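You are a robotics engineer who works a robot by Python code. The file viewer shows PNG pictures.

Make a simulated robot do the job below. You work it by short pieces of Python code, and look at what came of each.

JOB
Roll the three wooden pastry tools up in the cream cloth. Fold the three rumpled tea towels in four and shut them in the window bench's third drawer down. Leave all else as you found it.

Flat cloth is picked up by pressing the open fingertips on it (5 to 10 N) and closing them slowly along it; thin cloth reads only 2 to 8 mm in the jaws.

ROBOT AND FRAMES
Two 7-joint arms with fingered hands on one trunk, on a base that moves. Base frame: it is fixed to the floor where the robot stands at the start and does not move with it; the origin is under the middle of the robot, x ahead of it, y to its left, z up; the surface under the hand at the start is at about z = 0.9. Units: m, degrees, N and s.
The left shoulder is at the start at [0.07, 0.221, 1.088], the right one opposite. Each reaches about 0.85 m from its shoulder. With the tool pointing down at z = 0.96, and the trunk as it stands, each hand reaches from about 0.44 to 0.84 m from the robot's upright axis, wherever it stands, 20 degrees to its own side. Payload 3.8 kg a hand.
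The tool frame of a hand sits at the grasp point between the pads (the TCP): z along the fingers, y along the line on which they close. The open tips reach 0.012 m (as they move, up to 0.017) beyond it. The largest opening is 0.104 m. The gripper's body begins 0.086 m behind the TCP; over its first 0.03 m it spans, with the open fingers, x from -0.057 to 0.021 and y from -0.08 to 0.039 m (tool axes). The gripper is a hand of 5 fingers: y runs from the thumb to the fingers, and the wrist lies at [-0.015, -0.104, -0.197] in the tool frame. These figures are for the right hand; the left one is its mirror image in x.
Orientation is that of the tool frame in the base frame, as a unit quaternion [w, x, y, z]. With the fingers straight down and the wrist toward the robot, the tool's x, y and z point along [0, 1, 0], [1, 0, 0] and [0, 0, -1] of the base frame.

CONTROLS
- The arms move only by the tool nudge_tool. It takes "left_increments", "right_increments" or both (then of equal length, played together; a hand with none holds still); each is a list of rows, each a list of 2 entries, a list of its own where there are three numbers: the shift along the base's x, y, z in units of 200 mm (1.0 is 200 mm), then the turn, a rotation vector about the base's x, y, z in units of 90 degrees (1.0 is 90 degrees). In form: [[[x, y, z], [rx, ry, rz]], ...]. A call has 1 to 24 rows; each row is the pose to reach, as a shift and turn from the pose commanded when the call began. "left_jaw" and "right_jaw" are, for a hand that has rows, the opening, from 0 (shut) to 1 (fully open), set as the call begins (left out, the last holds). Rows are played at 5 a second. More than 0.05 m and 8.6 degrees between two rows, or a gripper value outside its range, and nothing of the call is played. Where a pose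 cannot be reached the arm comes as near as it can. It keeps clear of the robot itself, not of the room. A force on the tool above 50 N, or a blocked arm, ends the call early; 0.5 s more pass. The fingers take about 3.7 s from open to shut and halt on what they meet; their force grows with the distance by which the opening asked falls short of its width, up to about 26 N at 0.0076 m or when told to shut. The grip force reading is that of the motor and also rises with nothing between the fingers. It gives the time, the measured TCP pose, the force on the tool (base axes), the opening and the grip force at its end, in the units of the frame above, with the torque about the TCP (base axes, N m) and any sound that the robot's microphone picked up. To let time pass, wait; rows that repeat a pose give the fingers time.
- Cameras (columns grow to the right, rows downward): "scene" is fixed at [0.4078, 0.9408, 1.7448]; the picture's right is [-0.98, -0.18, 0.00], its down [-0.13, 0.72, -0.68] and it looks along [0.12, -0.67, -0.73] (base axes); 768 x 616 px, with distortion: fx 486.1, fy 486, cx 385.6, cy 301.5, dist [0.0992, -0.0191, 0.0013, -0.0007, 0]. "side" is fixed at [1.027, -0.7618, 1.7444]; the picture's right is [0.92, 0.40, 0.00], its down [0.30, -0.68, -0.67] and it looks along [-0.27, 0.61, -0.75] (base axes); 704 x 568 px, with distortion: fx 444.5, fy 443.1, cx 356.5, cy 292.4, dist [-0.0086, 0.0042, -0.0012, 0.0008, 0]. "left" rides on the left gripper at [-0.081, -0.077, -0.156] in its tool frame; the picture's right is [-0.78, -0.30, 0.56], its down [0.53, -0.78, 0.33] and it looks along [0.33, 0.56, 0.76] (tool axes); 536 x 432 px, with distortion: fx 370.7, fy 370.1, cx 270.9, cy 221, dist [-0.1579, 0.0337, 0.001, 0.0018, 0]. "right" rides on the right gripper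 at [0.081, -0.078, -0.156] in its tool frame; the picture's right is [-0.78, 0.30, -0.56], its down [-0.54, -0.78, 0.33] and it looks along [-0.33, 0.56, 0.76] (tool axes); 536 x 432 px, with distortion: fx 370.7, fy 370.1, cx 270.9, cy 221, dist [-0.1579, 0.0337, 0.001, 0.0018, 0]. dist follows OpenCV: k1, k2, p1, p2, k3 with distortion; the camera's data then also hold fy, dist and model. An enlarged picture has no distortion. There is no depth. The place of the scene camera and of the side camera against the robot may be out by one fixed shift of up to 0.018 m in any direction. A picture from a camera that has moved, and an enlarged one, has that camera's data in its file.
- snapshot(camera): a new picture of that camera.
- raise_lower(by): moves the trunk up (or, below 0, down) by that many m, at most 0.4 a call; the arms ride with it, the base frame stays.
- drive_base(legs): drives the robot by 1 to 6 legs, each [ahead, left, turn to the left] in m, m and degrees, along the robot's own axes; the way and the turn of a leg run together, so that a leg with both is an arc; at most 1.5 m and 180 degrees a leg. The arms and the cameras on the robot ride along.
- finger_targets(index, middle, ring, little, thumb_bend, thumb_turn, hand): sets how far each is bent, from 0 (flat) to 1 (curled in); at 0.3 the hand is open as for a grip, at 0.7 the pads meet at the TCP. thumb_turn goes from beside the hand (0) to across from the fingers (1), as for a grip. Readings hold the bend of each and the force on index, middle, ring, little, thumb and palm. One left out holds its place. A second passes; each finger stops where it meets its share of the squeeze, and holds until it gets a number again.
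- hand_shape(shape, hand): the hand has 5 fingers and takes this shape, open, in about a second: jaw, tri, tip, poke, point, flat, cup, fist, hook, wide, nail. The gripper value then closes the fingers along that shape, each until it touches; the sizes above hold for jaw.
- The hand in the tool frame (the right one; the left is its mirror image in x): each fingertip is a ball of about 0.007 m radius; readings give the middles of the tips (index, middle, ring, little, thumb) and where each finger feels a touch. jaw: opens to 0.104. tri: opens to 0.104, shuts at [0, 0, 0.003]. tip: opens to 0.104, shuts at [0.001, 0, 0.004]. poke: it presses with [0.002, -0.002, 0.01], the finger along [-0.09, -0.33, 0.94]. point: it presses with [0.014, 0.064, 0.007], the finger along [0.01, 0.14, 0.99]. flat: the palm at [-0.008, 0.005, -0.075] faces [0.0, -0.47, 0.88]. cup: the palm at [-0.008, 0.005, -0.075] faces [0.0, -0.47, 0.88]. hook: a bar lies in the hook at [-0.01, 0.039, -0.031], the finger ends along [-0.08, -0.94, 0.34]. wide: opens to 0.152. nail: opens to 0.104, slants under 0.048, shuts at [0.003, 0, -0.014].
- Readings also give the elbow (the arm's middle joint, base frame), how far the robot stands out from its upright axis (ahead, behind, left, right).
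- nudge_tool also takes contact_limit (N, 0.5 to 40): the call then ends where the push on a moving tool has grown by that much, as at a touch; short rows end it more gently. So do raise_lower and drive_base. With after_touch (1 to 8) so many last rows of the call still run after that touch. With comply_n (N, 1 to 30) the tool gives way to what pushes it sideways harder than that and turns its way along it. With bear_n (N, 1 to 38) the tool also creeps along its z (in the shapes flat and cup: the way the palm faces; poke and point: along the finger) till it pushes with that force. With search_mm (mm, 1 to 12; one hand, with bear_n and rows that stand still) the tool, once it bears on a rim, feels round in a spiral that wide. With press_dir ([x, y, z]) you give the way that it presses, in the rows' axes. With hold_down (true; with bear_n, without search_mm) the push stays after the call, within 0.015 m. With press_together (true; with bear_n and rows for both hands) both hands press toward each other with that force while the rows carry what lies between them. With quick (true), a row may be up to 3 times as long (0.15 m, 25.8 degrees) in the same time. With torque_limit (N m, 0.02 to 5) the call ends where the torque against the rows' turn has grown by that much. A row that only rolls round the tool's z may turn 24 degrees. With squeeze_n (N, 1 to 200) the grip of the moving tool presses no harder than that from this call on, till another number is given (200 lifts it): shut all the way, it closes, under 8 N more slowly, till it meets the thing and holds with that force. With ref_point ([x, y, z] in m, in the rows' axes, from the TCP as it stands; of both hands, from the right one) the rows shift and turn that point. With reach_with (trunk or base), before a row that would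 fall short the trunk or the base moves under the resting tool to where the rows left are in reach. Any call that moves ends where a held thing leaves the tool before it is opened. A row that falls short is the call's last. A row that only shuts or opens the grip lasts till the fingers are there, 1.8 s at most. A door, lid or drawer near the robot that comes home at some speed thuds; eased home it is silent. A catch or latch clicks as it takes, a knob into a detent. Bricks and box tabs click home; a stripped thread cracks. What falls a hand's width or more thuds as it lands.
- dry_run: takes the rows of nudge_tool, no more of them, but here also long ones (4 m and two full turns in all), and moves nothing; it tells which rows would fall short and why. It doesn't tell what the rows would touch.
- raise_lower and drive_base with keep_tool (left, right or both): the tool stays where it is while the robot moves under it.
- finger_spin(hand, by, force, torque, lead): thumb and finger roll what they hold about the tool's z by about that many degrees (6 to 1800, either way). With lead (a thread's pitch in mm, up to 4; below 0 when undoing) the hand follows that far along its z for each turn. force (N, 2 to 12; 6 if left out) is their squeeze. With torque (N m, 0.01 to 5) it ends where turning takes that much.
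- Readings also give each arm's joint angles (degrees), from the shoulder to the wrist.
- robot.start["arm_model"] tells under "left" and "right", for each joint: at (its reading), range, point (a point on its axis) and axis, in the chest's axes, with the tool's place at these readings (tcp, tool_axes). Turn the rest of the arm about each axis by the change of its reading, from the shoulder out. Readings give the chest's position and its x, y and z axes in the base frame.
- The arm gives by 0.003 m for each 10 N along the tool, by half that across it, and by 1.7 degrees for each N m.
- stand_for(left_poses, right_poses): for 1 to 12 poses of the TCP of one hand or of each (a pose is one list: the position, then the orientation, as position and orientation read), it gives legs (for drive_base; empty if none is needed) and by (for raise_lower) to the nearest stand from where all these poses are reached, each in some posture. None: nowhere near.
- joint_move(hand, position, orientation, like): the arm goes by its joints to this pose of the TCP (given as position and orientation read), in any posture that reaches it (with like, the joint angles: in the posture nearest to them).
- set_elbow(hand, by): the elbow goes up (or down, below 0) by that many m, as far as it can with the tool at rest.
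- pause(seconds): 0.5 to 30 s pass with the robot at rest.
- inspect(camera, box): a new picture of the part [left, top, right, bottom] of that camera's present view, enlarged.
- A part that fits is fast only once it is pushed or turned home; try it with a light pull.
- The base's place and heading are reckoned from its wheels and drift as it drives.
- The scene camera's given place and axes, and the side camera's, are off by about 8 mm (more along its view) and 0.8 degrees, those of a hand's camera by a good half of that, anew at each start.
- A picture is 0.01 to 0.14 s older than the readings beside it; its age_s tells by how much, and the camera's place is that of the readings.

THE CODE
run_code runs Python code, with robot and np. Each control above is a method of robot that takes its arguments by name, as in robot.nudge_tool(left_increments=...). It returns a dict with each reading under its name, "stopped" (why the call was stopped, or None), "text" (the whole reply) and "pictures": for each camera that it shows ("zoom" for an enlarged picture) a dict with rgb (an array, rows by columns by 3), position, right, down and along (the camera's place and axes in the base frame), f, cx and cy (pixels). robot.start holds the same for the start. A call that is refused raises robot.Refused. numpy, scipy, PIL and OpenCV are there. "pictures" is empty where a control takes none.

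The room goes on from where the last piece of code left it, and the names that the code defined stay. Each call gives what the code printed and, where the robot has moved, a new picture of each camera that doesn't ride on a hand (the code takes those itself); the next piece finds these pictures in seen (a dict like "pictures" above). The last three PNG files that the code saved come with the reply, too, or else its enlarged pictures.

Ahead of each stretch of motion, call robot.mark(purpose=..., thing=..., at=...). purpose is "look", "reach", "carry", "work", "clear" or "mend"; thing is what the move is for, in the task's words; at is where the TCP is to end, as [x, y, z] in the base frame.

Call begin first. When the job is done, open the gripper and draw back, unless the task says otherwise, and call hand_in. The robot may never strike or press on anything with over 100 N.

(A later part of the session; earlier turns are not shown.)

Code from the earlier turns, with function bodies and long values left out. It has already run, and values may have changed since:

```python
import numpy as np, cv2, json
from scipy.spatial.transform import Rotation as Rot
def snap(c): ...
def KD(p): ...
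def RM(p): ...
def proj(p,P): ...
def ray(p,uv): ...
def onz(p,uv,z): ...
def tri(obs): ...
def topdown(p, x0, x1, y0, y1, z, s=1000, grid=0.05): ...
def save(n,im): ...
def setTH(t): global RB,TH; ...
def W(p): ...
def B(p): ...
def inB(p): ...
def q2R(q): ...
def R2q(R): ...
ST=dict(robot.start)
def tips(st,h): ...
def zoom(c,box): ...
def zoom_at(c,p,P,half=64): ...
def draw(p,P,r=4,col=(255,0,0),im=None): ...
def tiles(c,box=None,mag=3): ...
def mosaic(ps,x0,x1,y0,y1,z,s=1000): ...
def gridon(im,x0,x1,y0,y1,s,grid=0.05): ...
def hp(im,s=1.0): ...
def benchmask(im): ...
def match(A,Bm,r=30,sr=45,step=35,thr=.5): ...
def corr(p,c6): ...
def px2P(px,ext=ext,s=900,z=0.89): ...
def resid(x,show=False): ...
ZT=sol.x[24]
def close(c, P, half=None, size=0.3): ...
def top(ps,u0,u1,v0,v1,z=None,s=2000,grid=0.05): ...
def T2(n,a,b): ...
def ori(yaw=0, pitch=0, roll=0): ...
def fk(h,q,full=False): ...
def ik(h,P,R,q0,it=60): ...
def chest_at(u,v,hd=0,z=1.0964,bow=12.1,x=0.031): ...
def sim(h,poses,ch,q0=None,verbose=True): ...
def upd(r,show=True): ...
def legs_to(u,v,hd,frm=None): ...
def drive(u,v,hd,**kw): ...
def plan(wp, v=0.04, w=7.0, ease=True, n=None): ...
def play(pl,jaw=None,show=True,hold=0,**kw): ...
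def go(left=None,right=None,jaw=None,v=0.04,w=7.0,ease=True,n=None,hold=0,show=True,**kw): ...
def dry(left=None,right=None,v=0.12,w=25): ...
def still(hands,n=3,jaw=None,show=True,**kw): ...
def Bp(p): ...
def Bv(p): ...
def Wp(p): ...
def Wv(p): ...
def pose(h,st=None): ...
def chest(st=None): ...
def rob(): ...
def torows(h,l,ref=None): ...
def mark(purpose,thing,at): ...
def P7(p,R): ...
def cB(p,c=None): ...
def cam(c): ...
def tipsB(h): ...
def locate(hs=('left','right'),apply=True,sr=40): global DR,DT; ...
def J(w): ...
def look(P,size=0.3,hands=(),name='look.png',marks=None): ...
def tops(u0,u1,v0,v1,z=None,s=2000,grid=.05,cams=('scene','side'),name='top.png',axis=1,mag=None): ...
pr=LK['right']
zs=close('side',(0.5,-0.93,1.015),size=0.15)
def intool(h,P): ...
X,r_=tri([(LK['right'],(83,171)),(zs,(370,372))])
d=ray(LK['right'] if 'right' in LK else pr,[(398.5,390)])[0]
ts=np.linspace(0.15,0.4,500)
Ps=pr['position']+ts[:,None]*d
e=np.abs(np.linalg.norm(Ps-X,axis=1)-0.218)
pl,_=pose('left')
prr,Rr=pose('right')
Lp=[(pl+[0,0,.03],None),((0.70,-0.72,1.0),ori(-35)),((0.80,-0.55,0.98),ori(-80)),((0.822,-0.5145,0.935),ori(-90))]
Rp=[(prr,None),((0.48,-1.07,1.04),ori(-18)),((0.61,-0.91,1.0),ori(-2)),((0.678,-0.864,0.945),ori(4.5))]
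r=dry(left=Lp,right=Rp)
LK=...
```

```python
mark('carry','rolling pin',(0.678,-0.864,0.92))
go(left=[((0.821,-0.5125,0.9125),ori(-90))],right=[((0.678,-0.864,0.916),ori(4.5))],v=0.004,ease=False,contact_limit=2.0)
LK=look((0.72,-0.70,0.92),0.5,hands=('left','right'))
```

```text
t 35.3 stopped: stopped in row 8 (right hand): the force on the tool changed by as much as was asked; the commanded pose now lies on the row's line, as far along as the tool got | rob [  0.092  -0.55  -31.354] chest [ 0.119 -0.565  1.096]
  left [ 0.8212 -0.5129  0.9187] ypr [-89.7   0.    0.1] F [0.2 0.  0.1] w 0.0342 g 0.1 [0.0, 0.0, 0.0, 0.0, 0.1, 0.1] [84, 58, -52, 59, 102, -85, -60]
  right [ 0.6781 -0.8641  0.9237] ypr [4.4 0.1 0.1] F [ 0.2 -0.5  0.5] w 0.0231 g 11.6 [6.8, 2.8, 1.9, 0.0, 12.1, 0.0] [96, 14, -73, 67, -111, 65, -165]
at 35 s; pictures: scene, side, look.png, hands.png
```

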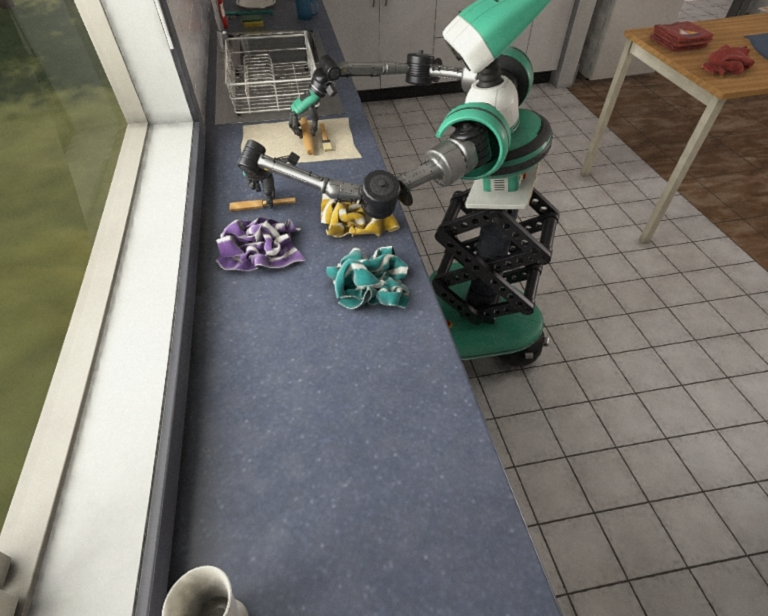

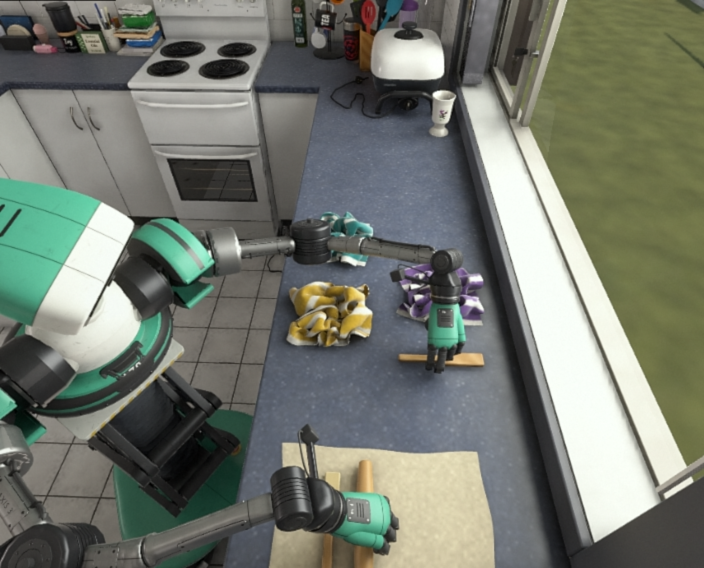

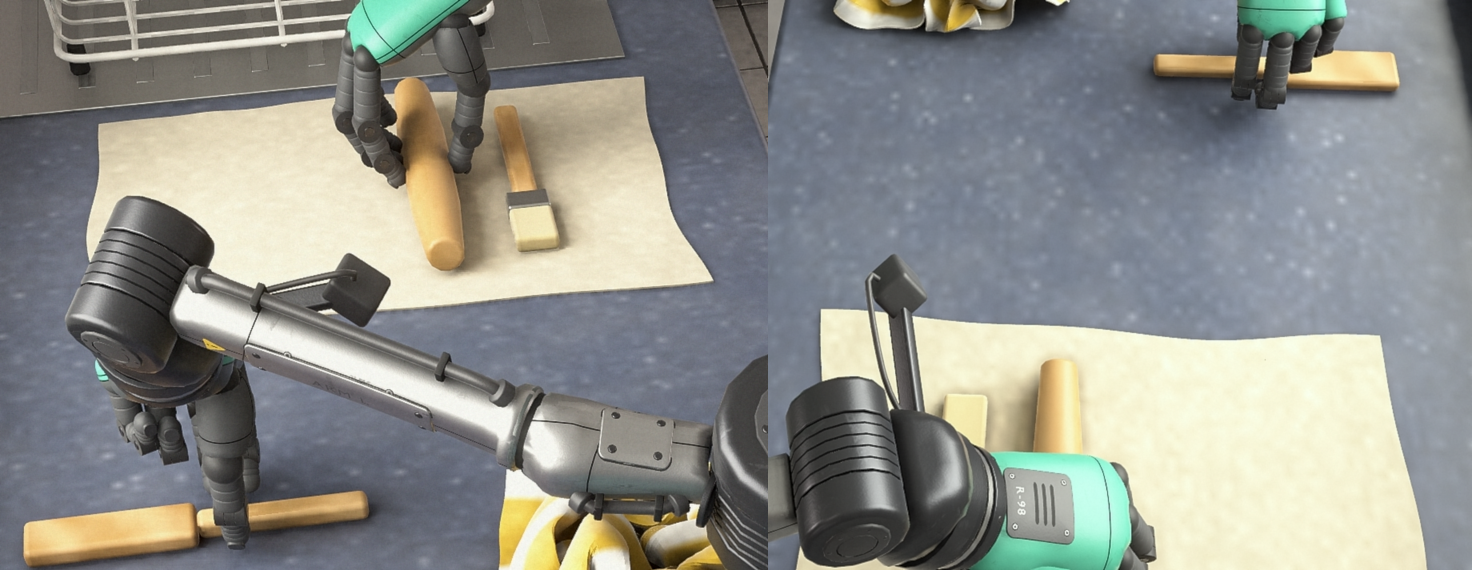

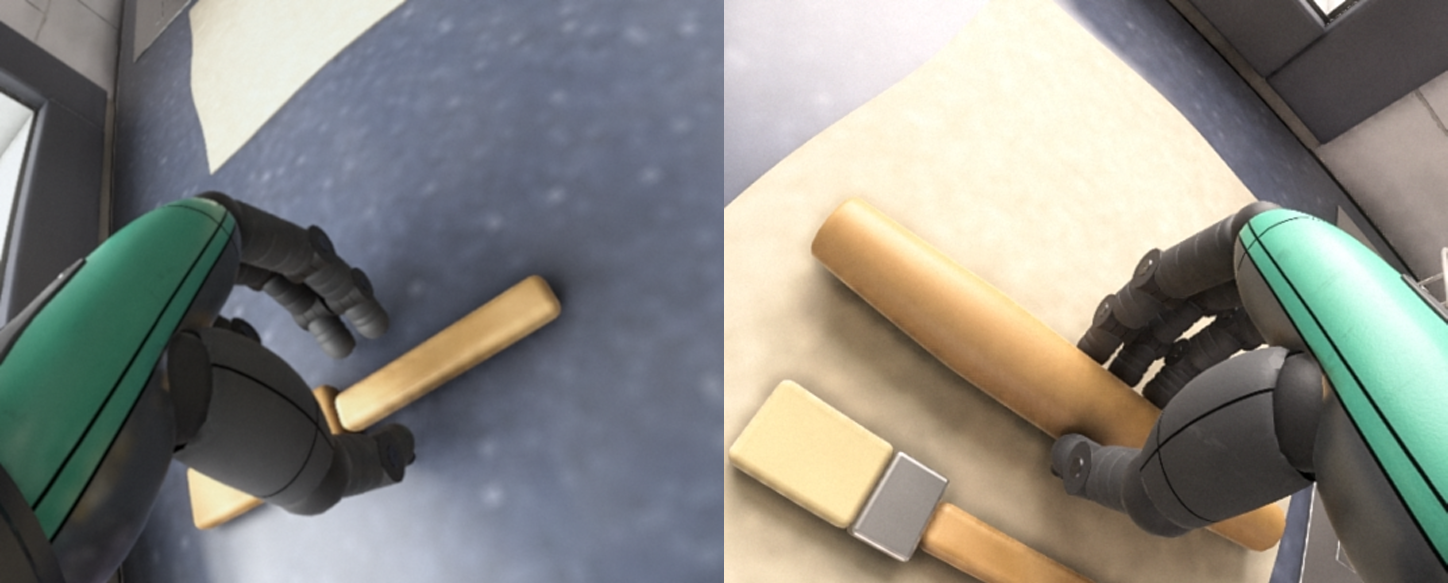

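```python
mark('reach','spatula',(0.821,-0.5125,0.913))
prr,_=pose('right')
go(left=[((0.821,-0.5125,0.9128),ori(-90))],right=[(prr,None)],jaw={'right':J(0.048)},n=5,ease=False)
pl,_=pose('left')
go(left=[(pl,None)],right=[(prr+[0,0,.035],None),((0.62,-0.90,1.0),ori(-3))],jaw={'left':0},n=9,squeeze_n=12)
LK=look((0.72,-0.70,0.92),0.5,hands=('left','right'))
o=tops(0.46,0.96,-1.08,-0.66,z=ZT+.012,s=1100,cams=('scene','side','right'))
```

```text
t 37.2 stopped: None | rob [  0.092  -0.55  -31.354] chest [ 0.119 -0.565  1.096]
  left [ 0.821  -0.512   0.9136] ypr [-90.3  -0.1   0.1] F [ 0.2 -0.4  2.5] w 0.0342 g 0.0 [0.0, 0.1, 0.0, 0.0, 2.4, 0.0] [83, 58, -51, 59, 102, -85, -61]
  right [ 0.6773 -0.8639  0.9236] ypr [4.4 0.1 0.1] F [ 0.  -0.4  0.3] w 0.046 g 0.1 [0.0, 0.1, 0.0, 0.0, 0.1, 0.0] [96, 14, -73, 67, -111, 65, -164]
t 40.1 stopped: None | rob [  0.092  -0.55  -31.354] chest [ 0.118 -0.565  1.096]
  left [ 0.8209 -0.5115  0.914 ] ypr [-90.3  -0.1   0.1] F [-0.1  0.6  3.6] w 0.0078 g 12.4 [7.9, 5.1, 0.1, 0.0, 16.3, 0.0] [83, 58, -51, 59, 102, -85, -61]
  right [ 0.6209 -0.9003  0.9989] ypr [-2.9 -0.2  0. ] F [ 0.2 -0.1  0.2] w 0.0465 g 0.0 [0.0, 0.0, 0.1, 0.0, 0.1, 0.0] [101, 26, -70, 81, -110, 75, -155]
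at 40 s; pictures: scene, side, look.png, hands.png, top.png
```

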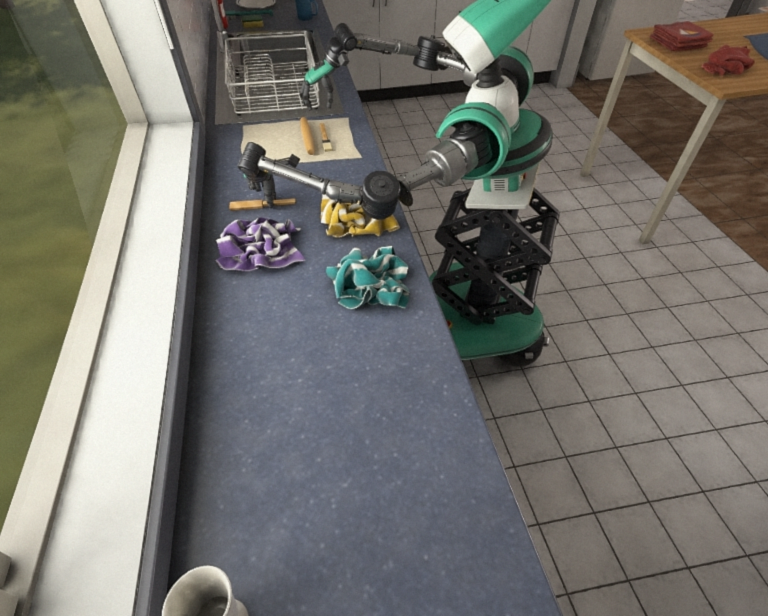

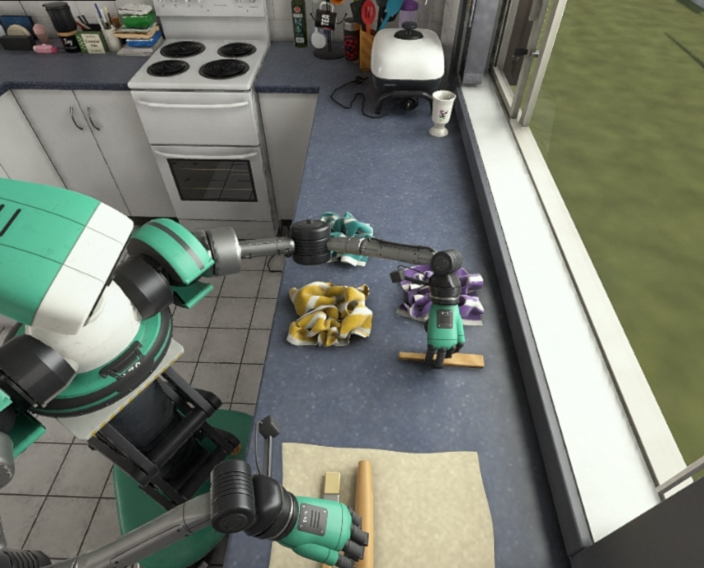

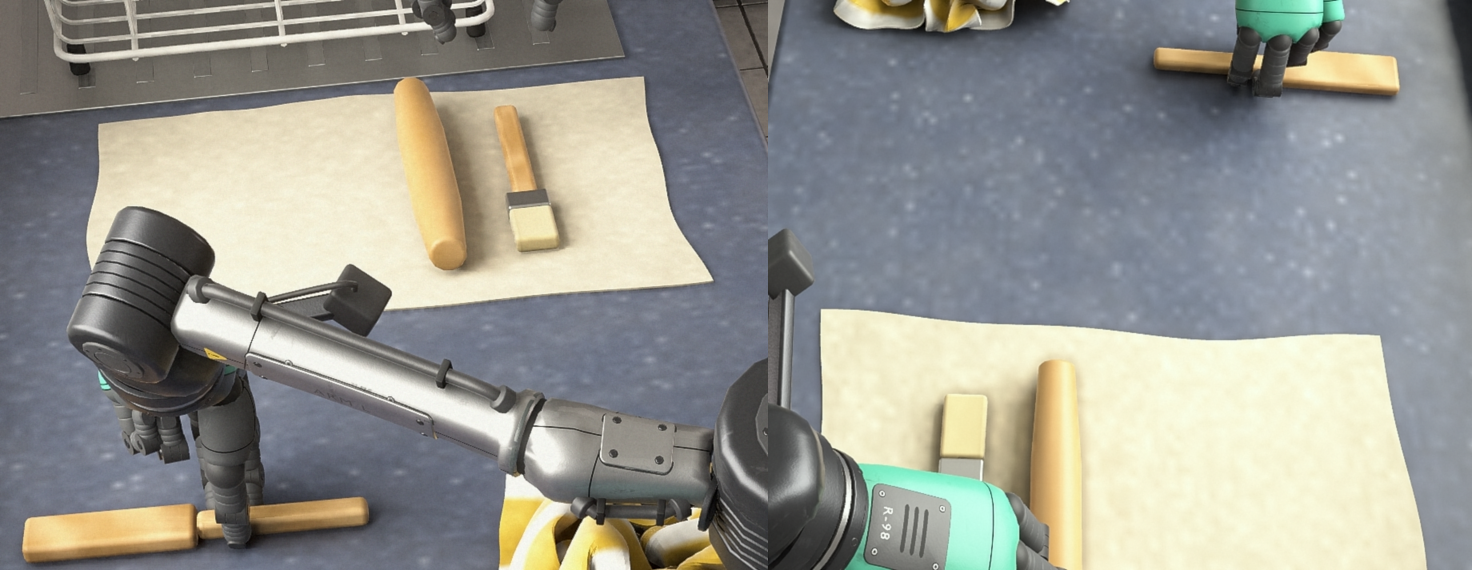

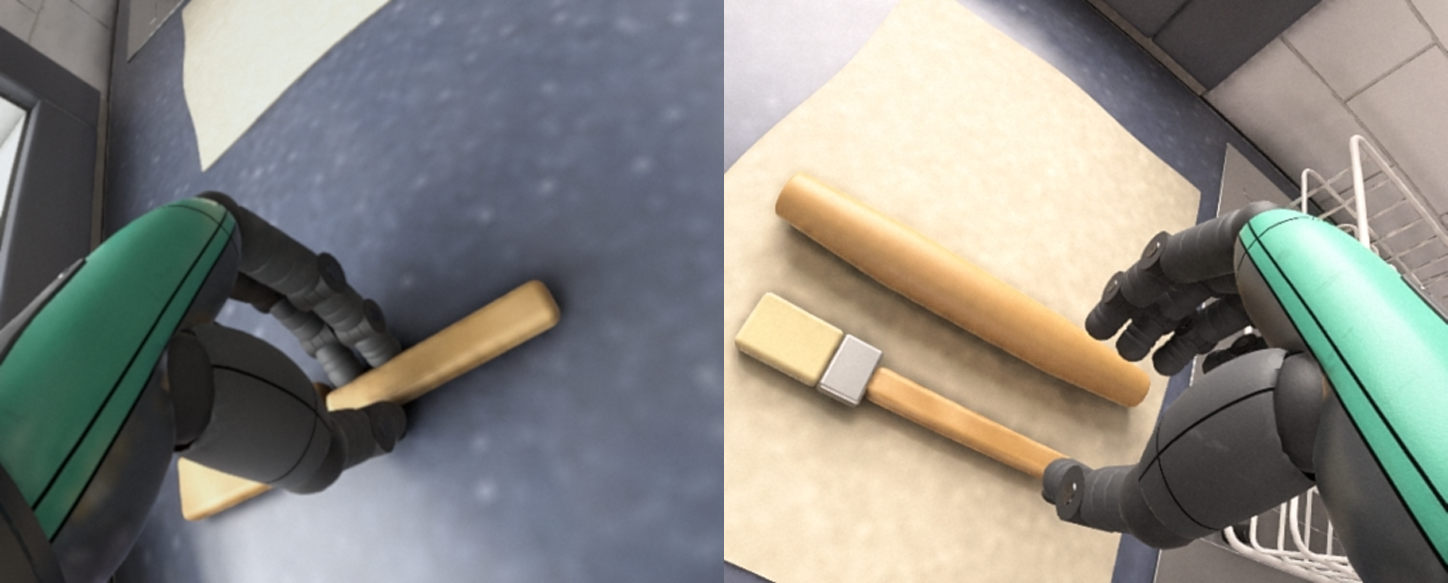

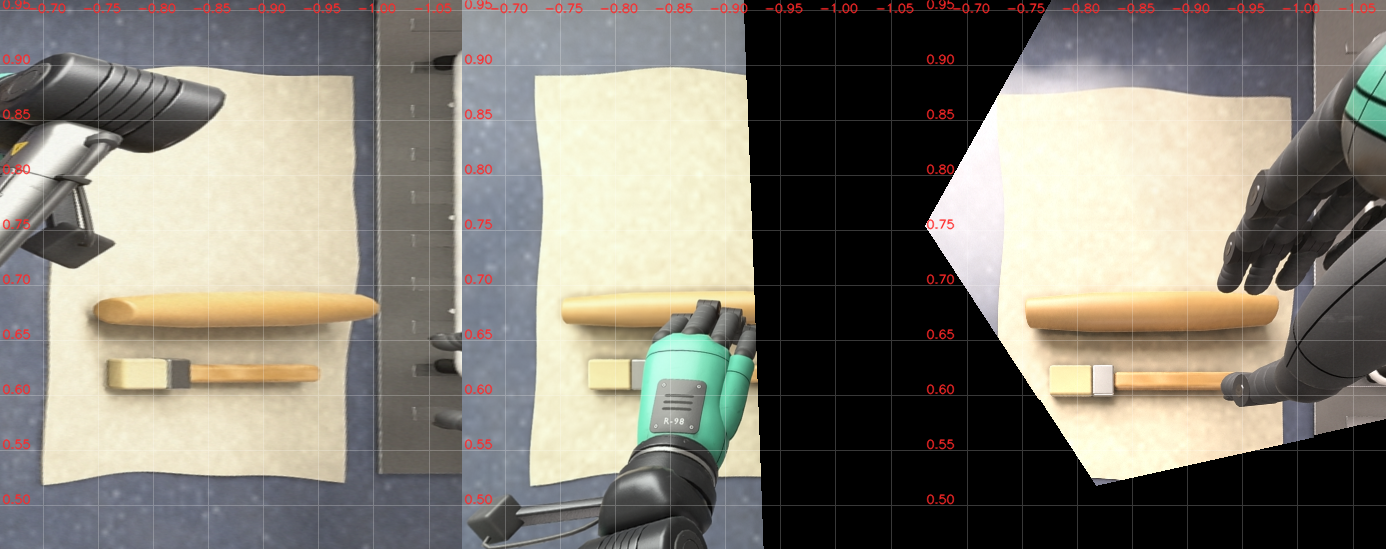

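```python
pl,_=pose('left'); prr,_=pose('right')
Lp=[(pl+[0,0,.03],None),((0.76,-0.62,0.99),ori(-55)),((0.635,-0.85,0.98),ori(-3)),((0.618,-0.885,0.938),ori(2.5))]
Rp=[((0.58,-0.945,1.015),ori(-8)),((0.51,-1.03,1.03),ori(-17)),((0.475,-1.075,1.03),ori(-22)),((0.47,-1.08,1.03),ori(-22))]
r=dry(left=Lp,right=Rp)
if 'every row' in r['text']:
    mark('carry','spatula',(0.618,-0.885,0.927))
    go(left=Lp,right=Rp,v=0.035)
LK=look((0.62,-0.85,0.92),0.3,hands=('left','right'))
```

```text
dry: every row is in reach
left fingertips at the last pose, as now bent (base frame): [[0.928, -0.605, 0.933], [0.922, -0.588, 0.932], [0.901, -0.58, 1.002], [0.894, -0.57, 1.007], [0.901, -0.608, 0.933]]
right fingertips at the last pose, as now bent (base frame): [[0.882, -0.831, 1.027], [0.882, -0.848, 1.027], [0.883, -0.864, 1.031], [0.884, -0.879, 1.044], [0.819, -0.837, 1.026]]
t 45.3 stopped: None | rob [  0.092  -0.55  -31.354] chest [ 0.119 -0.565  1.096]
  left [ 0.6187 -0.8852  0.9359] ypr [ 2.8  0.1 -0.1] F [ 0.2 -0.1 -0.4] w 0.0075 g 12.0 [7.6, 5.2, 0.1, 0.1, 12.9, 0.0] [99, 6, -78, 71, 45, -103, 91]
  right [ 0.4697 -1.0798  1.0308] ypr [-21.9   0.1  -0.1] F [ 0.2 -0.3  0.3] w 0.0465 g 0.0 [0.0, 0.1, 0.1, 0.0, 0.0, 0.1] [100, 58, -64, 97, -106, 81, -153]
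at 45 s; pictures: scene, side, look.png, hands.png
```

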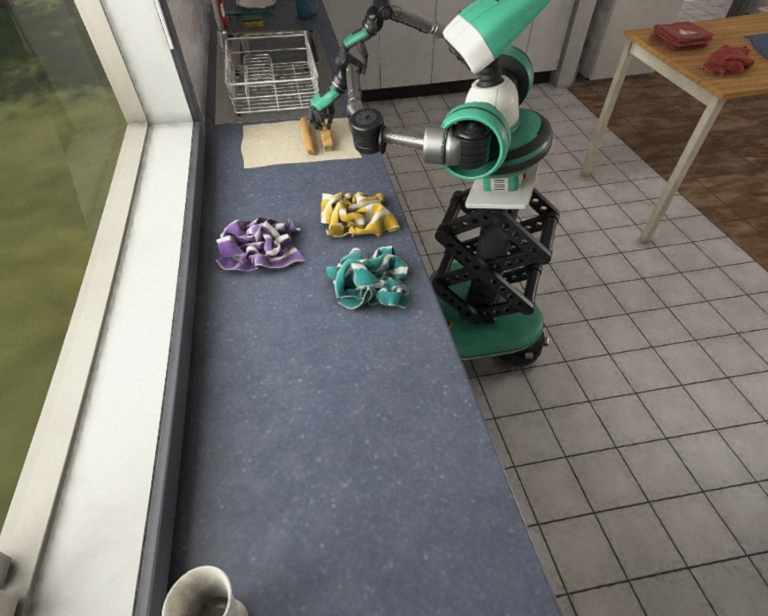

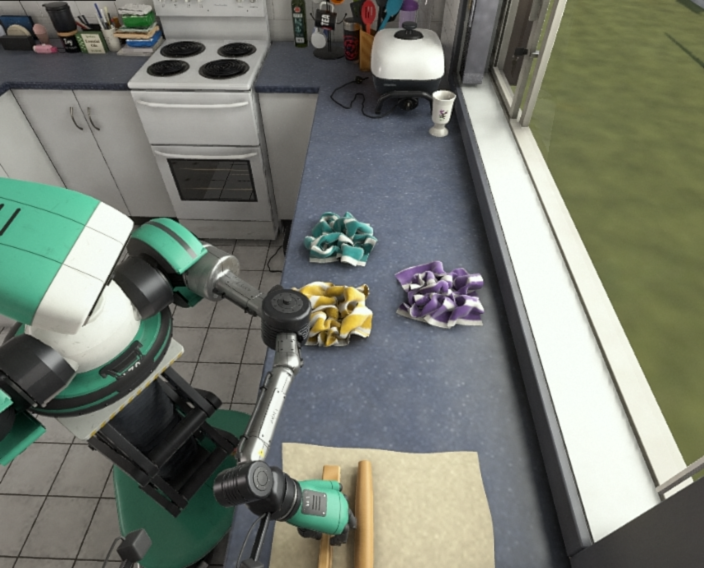

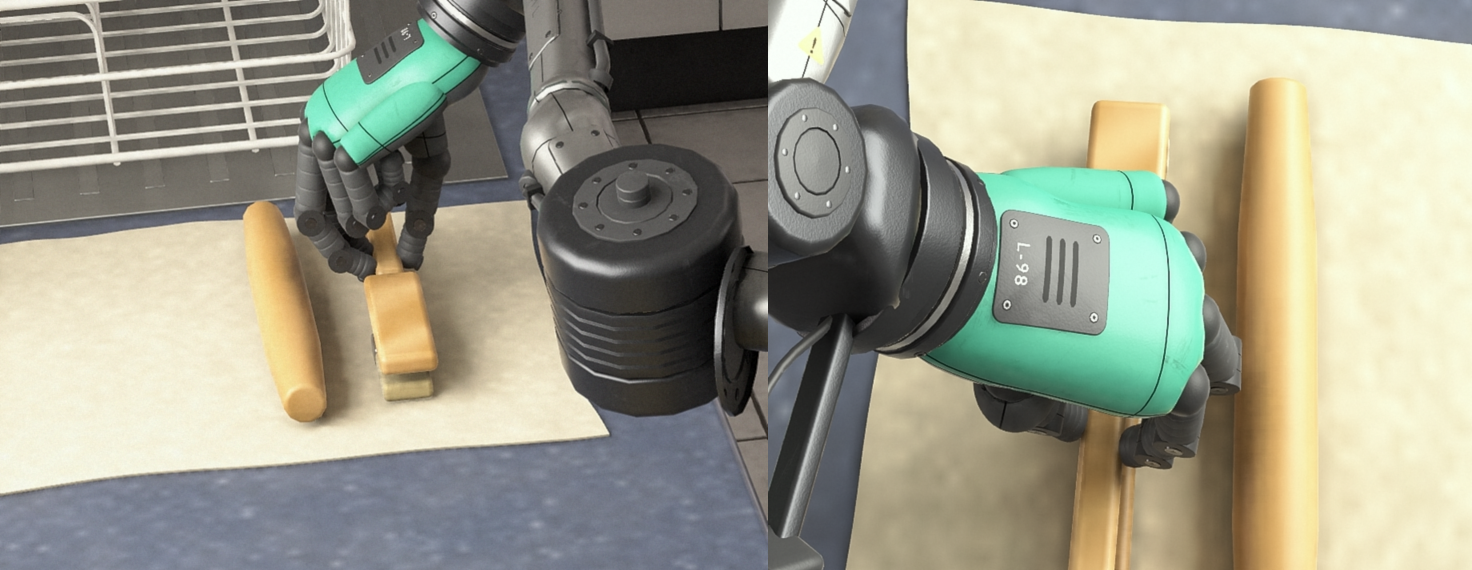

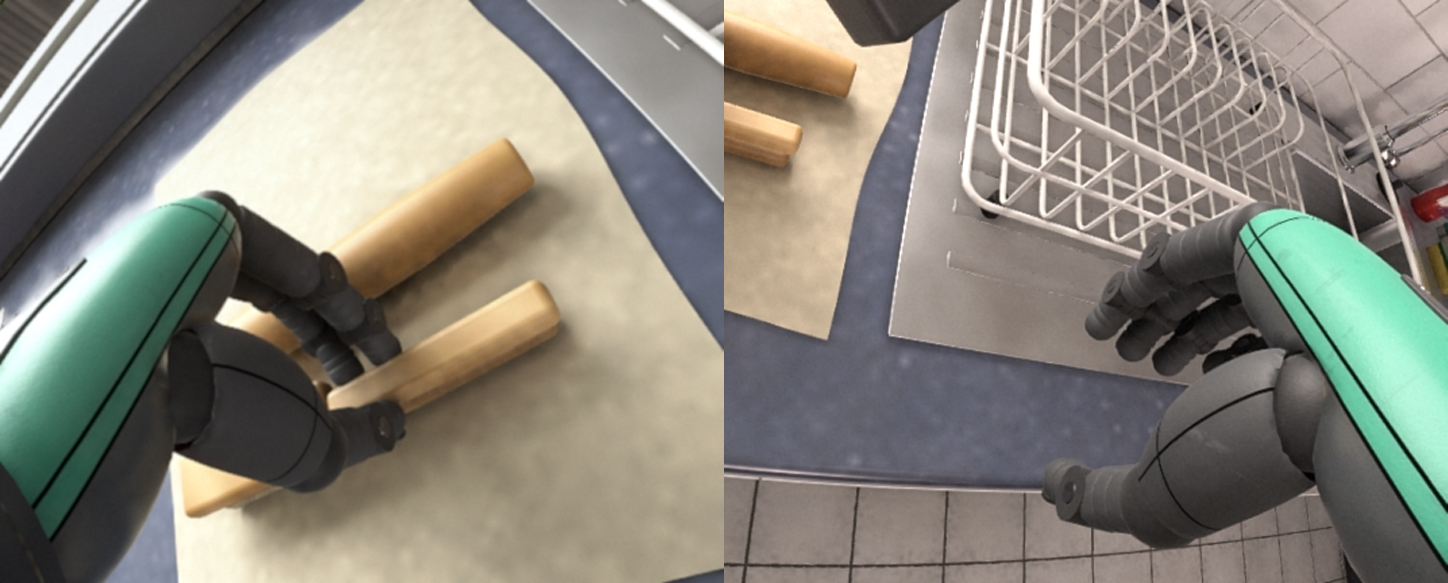

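```python
mark('carry','spatula',(0.619,-0.885,0.927))
go(left=[((0.6195,-0.885,0.921),ori(2.0))],v=0.003,ease=False,contact_limit=1.5)
mark('clear','spatula',(0.60,-0.80,1.0))
still(['left'],1,jaw={'left':J(0.026)})
LK=look((0.62,-0.85,0.92),0.3,hands=('left',))
vc=-0.864
for st,z in(((0.04,vc,0),1.096),((0.06,vc,0),1.2)):
    print(st,z); ch=chest_at(*st,z=z)
    for h,sg in(('left',1),('right',-1)):
        sim(h,[((0.545,vc+sg*.10,0.915),ori(-15*sg)),((0.62,vc+sg*.10,1.0),ori(-15*sg,-10)),((0.71,vc+sg*.10,0.95),ori(-15*sg,-25)),((0.6,vc+sg*.07,0.88),ori(-20*sg,28)),((0.9,vc+sg*.07,0.88),ori(-20*sg,28))],ch)
```

```text
t 46.9 stopped: stopped in row 5 (left hand): the force on the tool changed by as much as was asked; the commanded pose now lies on the row's line, as far along as the tool got | rob [  0.092  -0.55  -31.354] chest [ 0.119 -0.565  1.096]
  left [ 0.6189 -0.8857  0.9264] ypr [ 2.3  0.1 -0.1] F [ 0.3  0.1 -0.2] w 0.0072 g 12.3 [8.1, 4.6, 0.1, 0.0, 12.7, 0.0] [98, 6, -78, 71, 45, -102, 91]
  right [ 0.4695 -1.0801  1.0308] ypr [-21.9   0.1  -0.1] F [ 0.2 -0.3  0. ] w 0.0465 g 0.0 [0.1, 0.1, 0.0, 0.0, 0.0, 0.1] [100, 58, -64, 97, -106, 81, -153]
t 48.6 stopped: None | rob [  0.092  -0.55  -31.354] chest [ 0.119 -0.565  1.096]
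  left [ 0.6184 -0.8854  0.926 ] ypr [ 2.3  0.1 -0.1] F [ 0.1  0.2 -0.3] w 0.0278 g 0.0 [0.0, 0.0, 0.1, 0.0, 0.1, 0.0] [98, 6, -78, 72, 45, -102, 91]
  right [ 0.4695 -1.0801  1.0308] ypr [-21.9   0.1  -0.1] F [ 0.4 -0.1  0.2] w 0.0465 g 0.0 [0.1, 0.0, 0.0, 0.1, 0.0, 0.0] [100, 58, -64, 97, -106, 81, -153]
(0.04, -0.864, 0) 1.096
left [ 0.545 -0.764  0.915] [ 96.  53. -79. 123.  60. -76.  57.] err 0.000 worst 0.000 elbow [ 0.31 -0.43  1.07]
left [ 0.62  -0.764  1.   ] [106.  37. -75.  92.  77. -86.  39.] err 0.000 worst 0.000 elbow [ 0.36 -0.49  1.11]
left [ 0.71  -0.764  0.95 ] [107.   9. -80.  36.  82. -88.  12.] err 0.000 worst 0.000 elbow [ 0.4  -0.63  1.12]
left [ 0.6   -0.794  0.88 ] [ 83.  55. -85. 125.  15. -53.  73.] err 0.000 worst 0.000 elbow [ 0.29 -0.42  1.03]
left [ 0.9   -0.794  0.88 ] [ 93.  -3. -78.   7. 103. -20. -29.] err 0.011 worst 0.011 elbow [ 0.4  -0.69  1.05]
right [ 0.545 -0.964  0.915] [  92.   52.  -75.  123. -122.   78. -124.] err 0.000 worst 0.000 elbow [ 0.31 -1.3   1.06]
right [ 0.62  -0.964  1.   ] [ 105.   37.  -73.   92. -105.   88. -141.] err 0.000 worst 0.000 elbow [ 0.36 -1.24  1.11]
right [ 0.71  -0.964  0.95 ] [ 107.    9.  -82.   36.  -97.   88. -168.] err 0.000 worst 0.000 elbow [ 0.4  -1.1   1.12]
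right [ 0.6   -0.934  0.88 ] [  62.   51.  -62.  125. -163.   56. -123.] err 0.003 worst 0.003 elbow [ 0.27 -1.3   0.97]
right [ 0.9   -0.934  0.88 ] [  97.    7. -102.   27.  -90.   14. -171.] err 0.015 worst 0.015 elbow [ 0.4  -1.09  1.06]
(0.06, -0.864, 0) 1.2
left [ 0.545 -0.764  0.915] [ 88.  55. -90. 126.  44. -67.  65.] err 0.000 worst 0.000 elbow [ 0.32 -0.42  1.14]
left [ 0.62  -0.764  1.   ] [ 99.  43. -83. 102.  70. -76.  46.] err 0.000 worst 0.000 elbow [ 0.36 -0.47  1.18]
left [ 0.71  -0.764  0.95 ] [ 98.  17. -84.  52.  80. -79.  20.] err 0.000 worst 0.000 elbow [ 0.42 -0.58  1.17]
left [ 0.6   -0.794  0.88 ] [ 70.  53. -90. 120.  -7. -49.  84.] err 0.000 worst 0.000 elbow [ 0.3  -0.43  1.09]
left [ 0.9   -0.794  0.88 ] [  93.   -1. -142.   19.   39.    6.   98.] err 0.055 worst 0.055 elbow [ 0.41 -0.67  1.12]
right [ 0.545 -0.964  0.915] [  81.   54.  -83.  126. -138.   69. -118.] err 0.000 worst 0.000 elbow [ 0.31 -1.31  1.13]
right [ 0.62  -0.964  1.   ] [  95.   42.  -78.  102. -113.   79. -135.] err 0.000 worst 0.000 elbow [ 0.36 -1.26  1.17]
right [ 0.71  -0.964  0.95 ] [  97.   17.  -84.   52. -100.   80. -160.] err 0.000 worst 0.000 elbow [ 0.42 -1.14  1.17]
right [ 0.6   -0.934  0.88 ] [  12.   23.  -20.  119. -163.   45. -171.] err 0.057 worst 0.057 elbow [ 0.16 -1.19  0.92]
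right [ 0.9   -0.934  0.88 ] [  88.    4. -105.   23.  -90.    5. -171.] err 0.015 worst 0.055 elbow [ 0.41 -1.08  1.11]
at 49 s; pictures: scene, side, look.png, hands.png
```

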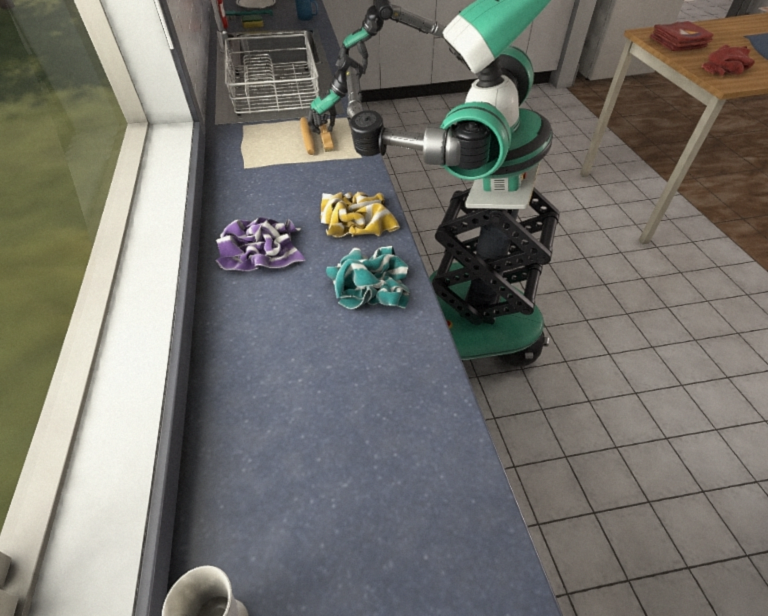

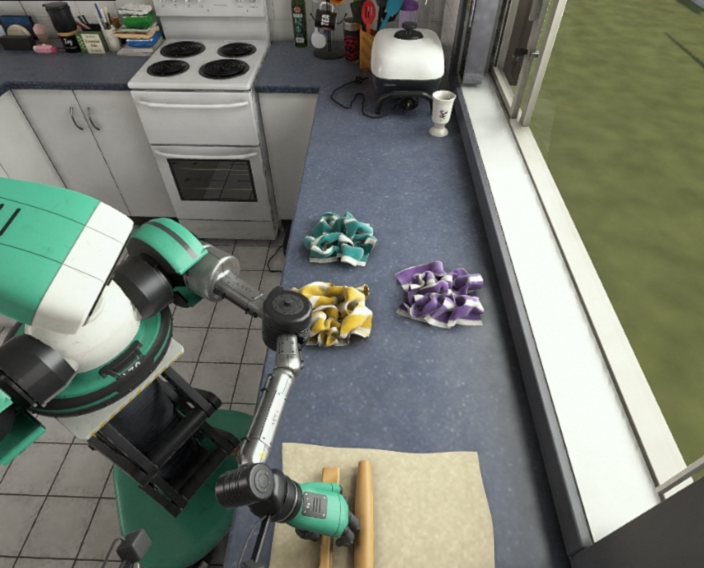

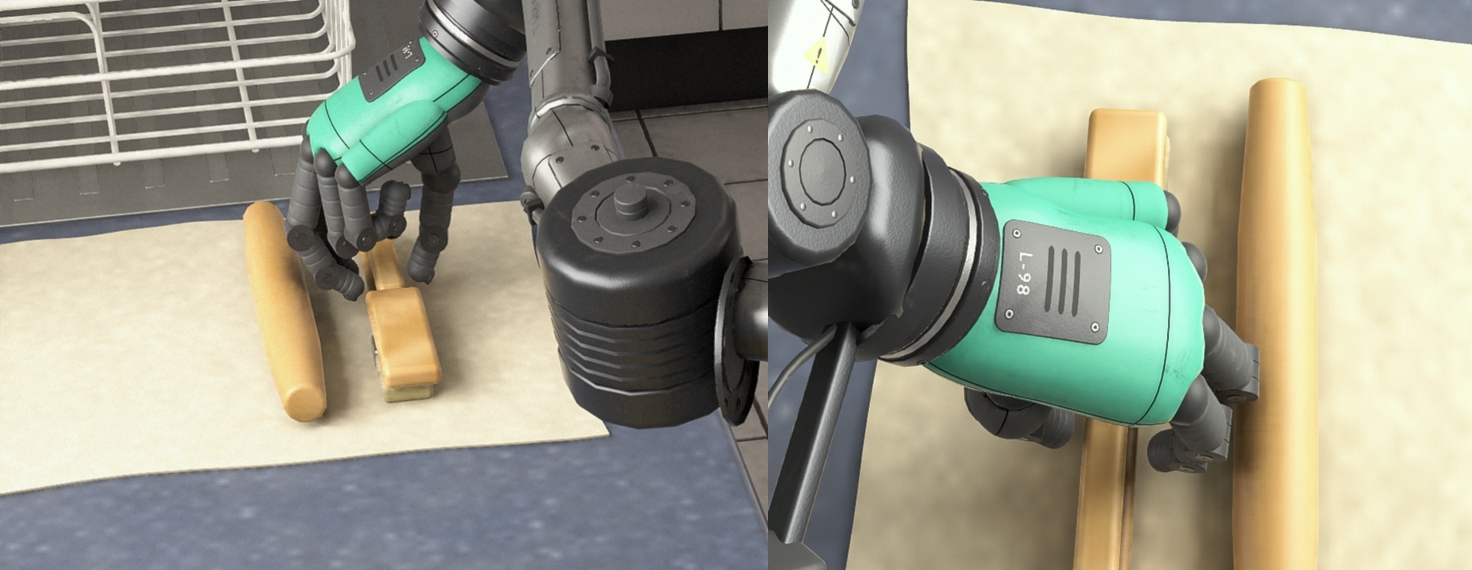

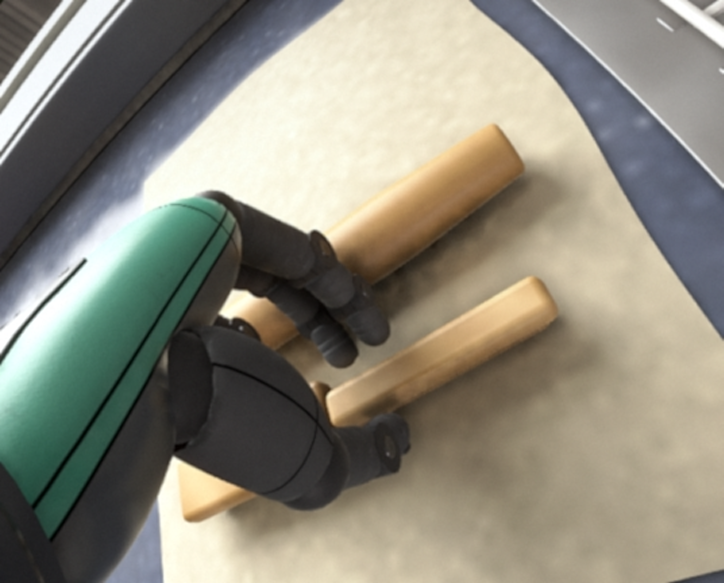

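```python
def rel(p,yaw=0,pitch=0,roll=0,r=None):
    r=rob() if r is None else r; Rz=Rot.from_euler('z',r[2],degrees=True).as_matrix()
    return (Rz@np.array(p,float)+[r[0],r[1],0],ori(yaw+r[2],pitch,roll))
pl,_=pose('left')
Lp=[(pl+[0,0,.03],None),rel((0.50,0.115,1.0),-15)]; Rp=[rel((0.49,-0.125,1.0),15)]
r=dry(left=Lp,right=Rp)
if 'every row' in r['text']:
    mark('reach','cream cloth',(0.54,vc+0.1,0.915))
    go(left=Lp,right=Rp,jaw={'left':J(0.03),'right':J(0.03)},v=0.035,show=False)
    drive(0.075,vc,0)
    locate()
LK=look((0.62,-0.85,0.92),0.4,hands=('left','right'))
o=tops(0.46,0.96,-1.08,-0.66,z=ZT+.002,s=900,cams=('scene','side','left','right'))
```

```text
dry: every row is in reach
left fingertips at the last pose, as now bent (base frame): [[0.829, -0.47, 0.996], [0.836, -0.454, 0.996], [0.819, -0.429, 1.057], [0.822, -0.417, 1.062], [0.795, -0.446, 0.997]]
right fingertips at the last pose, as now bent (base frame): [[0.795, -0.681, 0.996], [0.797, -0.698, 0.996], [0.799, -0.714, 1.0], [0.803, -0.728, 1.013], [0.733, -0.693, 0.996]]
t 54.1 stopped: None | rob [ 0.071 -0.874 -1.354] chest [ 0.104 -0.872  1.096]
  left [ 0.5747 -0.7642  0.9999] ypr [-16.2   0.2  -0. ] F [ 0.2 -0.2  0. ] w 0.0312 g 0.1 [0.0, 0.1, 0.0, 0.0, 0.1, 0.0] [97, 52, -64, 122, 69, -87, 50]
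  right [ 0.5608 -1.0041  1.0003] ypr [14.2  0.2 -0.2] F [ 0.1 -0.   0.4] w 0.0306 g 0.1 [0.0, 0.1, 0.1, 0.0, 0.1, 0.0] [98, 55, -65, 124, -110, 86, -129]
left n 21 inl 19 shift [-0.001  0.006] at [ 0.86 -0.8 ] rot 0.18 scale 0.9948
right n 12 inl 12 shift [0.0096 0.01  ] at [ 0.93 -0.9 ] rot 0.38 scale 1.0021
fit rot 0.89 shift [0.0031 0.0075] rms 0.0035
at 54 s; pictures: scene, side, look.png, hands.png, top.png
```

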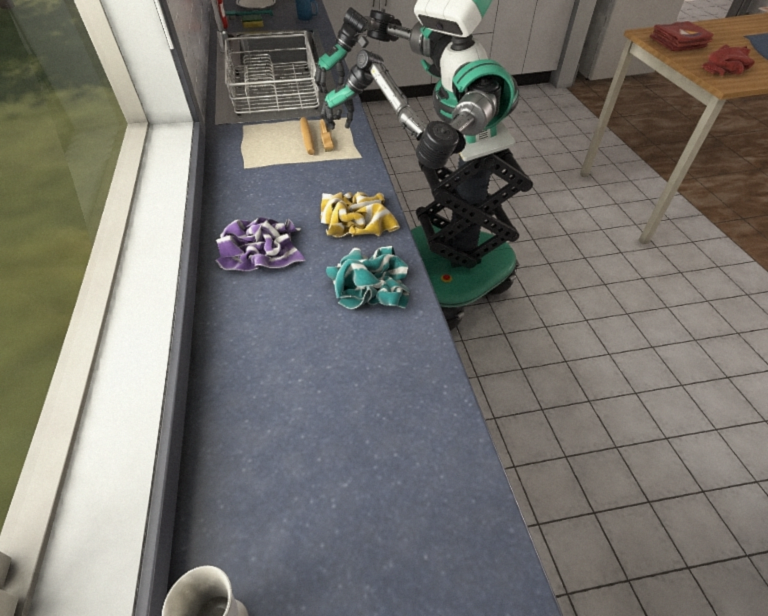

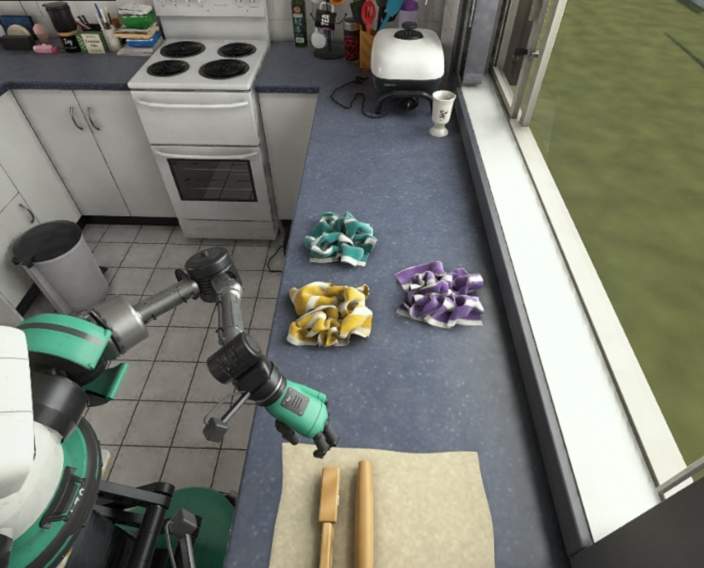

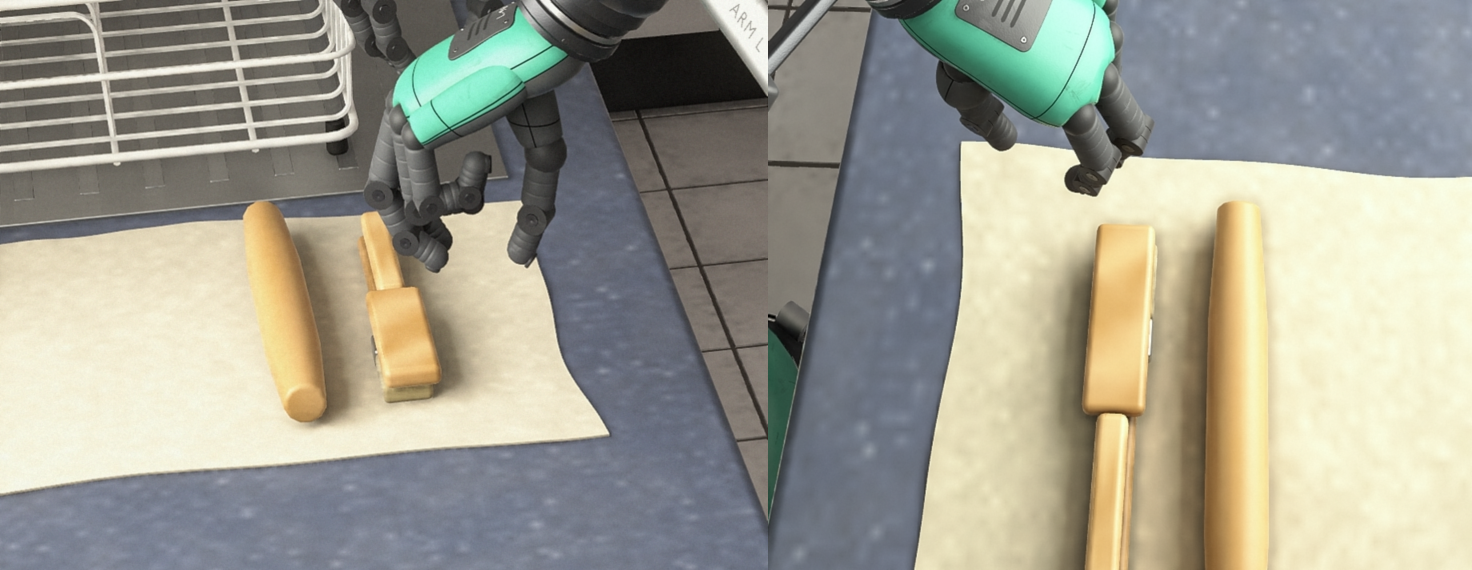

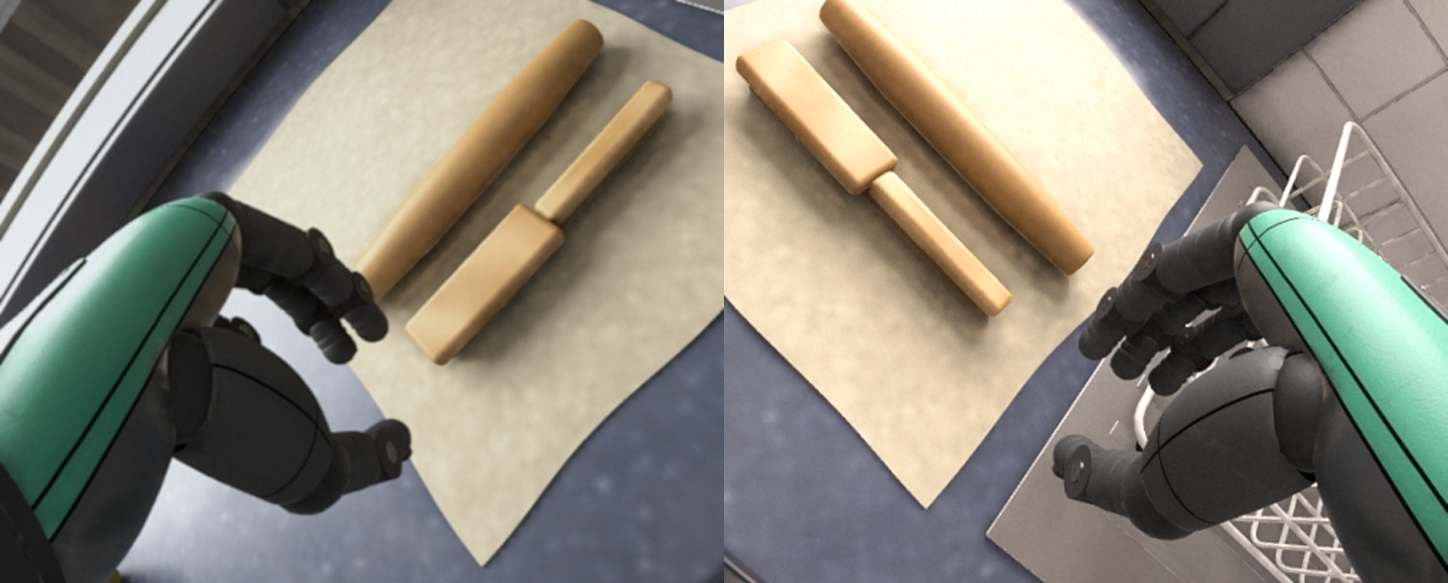

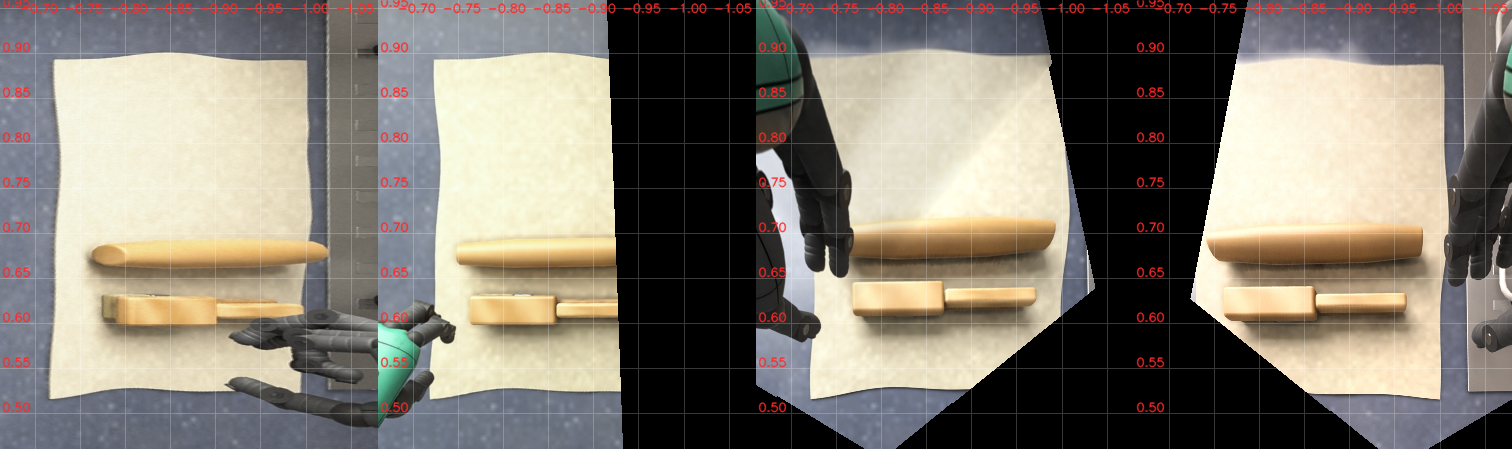

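```python
Lp=[((0.551,-0.764,0.945),ori(-10)),((0.549,-0.764,0.919),ori(-10))]; Rp=[((0.545,-0.964,0.945),ori(10)),((0.543,-0.964,0.919),ori(10))]
r=dry(left=Lp,right=Rp)
if 'every row' in r['text']:
    mark('reach','cream cloth',(0.549,-0.764,0.914))
    go(left=Lp,right=Rp,v=0.025,show=False)
    still(['left','right'],4,bear_n=6)
    print(ST['left_fingertips'],ST['right_fingertips'])
LK=look((0.56,-0.85,0.92),0.3,hands=('left','right'))
```

```text
dry: every row is in reach
left fingertips at the last pose, as now bent (base frame): [[0.828, -0.521, 0.915], [0.825, -0.504, 0.915], [0.793, -0.494, 0.975], [0.79, -0.483, 0.981], [0.782, -0.522, 0.916]]
right fingertips at the last pose, as now bent (base frame): [[0.887, -0.69, 0.915], [0.896, -0.704, 0.915], [0.906, -0.718, 0.919], [0.915, -0.729, 0.932], [0.852, -0.718, 0.916]]
t 57.3 stopped: None | rob [ 0.075 -0.879 -0.46 ] chest [ 0.107 -0.877  1.096]
  left [ 0.5494 -0.7643  0.9143] ypr [-10.1   0.2  -0. ] F [-0.2  0.3  8.3] w 0.0307 g 0.0 [0.0, 0.0, 0.0, 0.0, 0.0, 0.0] [87, 56, -70, 131, 56, -84, 62]
  right [ 0.5433 -0.9644  0.9118] ypr [10.   0.5 -0.1] F [ 0.3 -0.2  3.8] w 0.0312 g 0.0 [0.0, 0.0, 0.0, 0.1, 1.1, 0.1] [90, 51, -74, 131, -126, 85, -113]
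[[-0.0091, 0.0216, 0.0042], [0.0074, 0.0223, 0.0039], [0.0247, -0.008, -0.0554], [0.0365, -0.0086, -0.0623], [0.0, -0.023, 0.0019]] [[0.0062, 0.0223, 0.0043], [-0.011, 0.0222, 0.0044], [-0.028, 0.0229, 0.0], [-0.0431, 0.0247, -0.0134], [-0.0001, -0.0223, 0.0034]]
at 57 s; pictures: scene, side, look.png, hands.png
```

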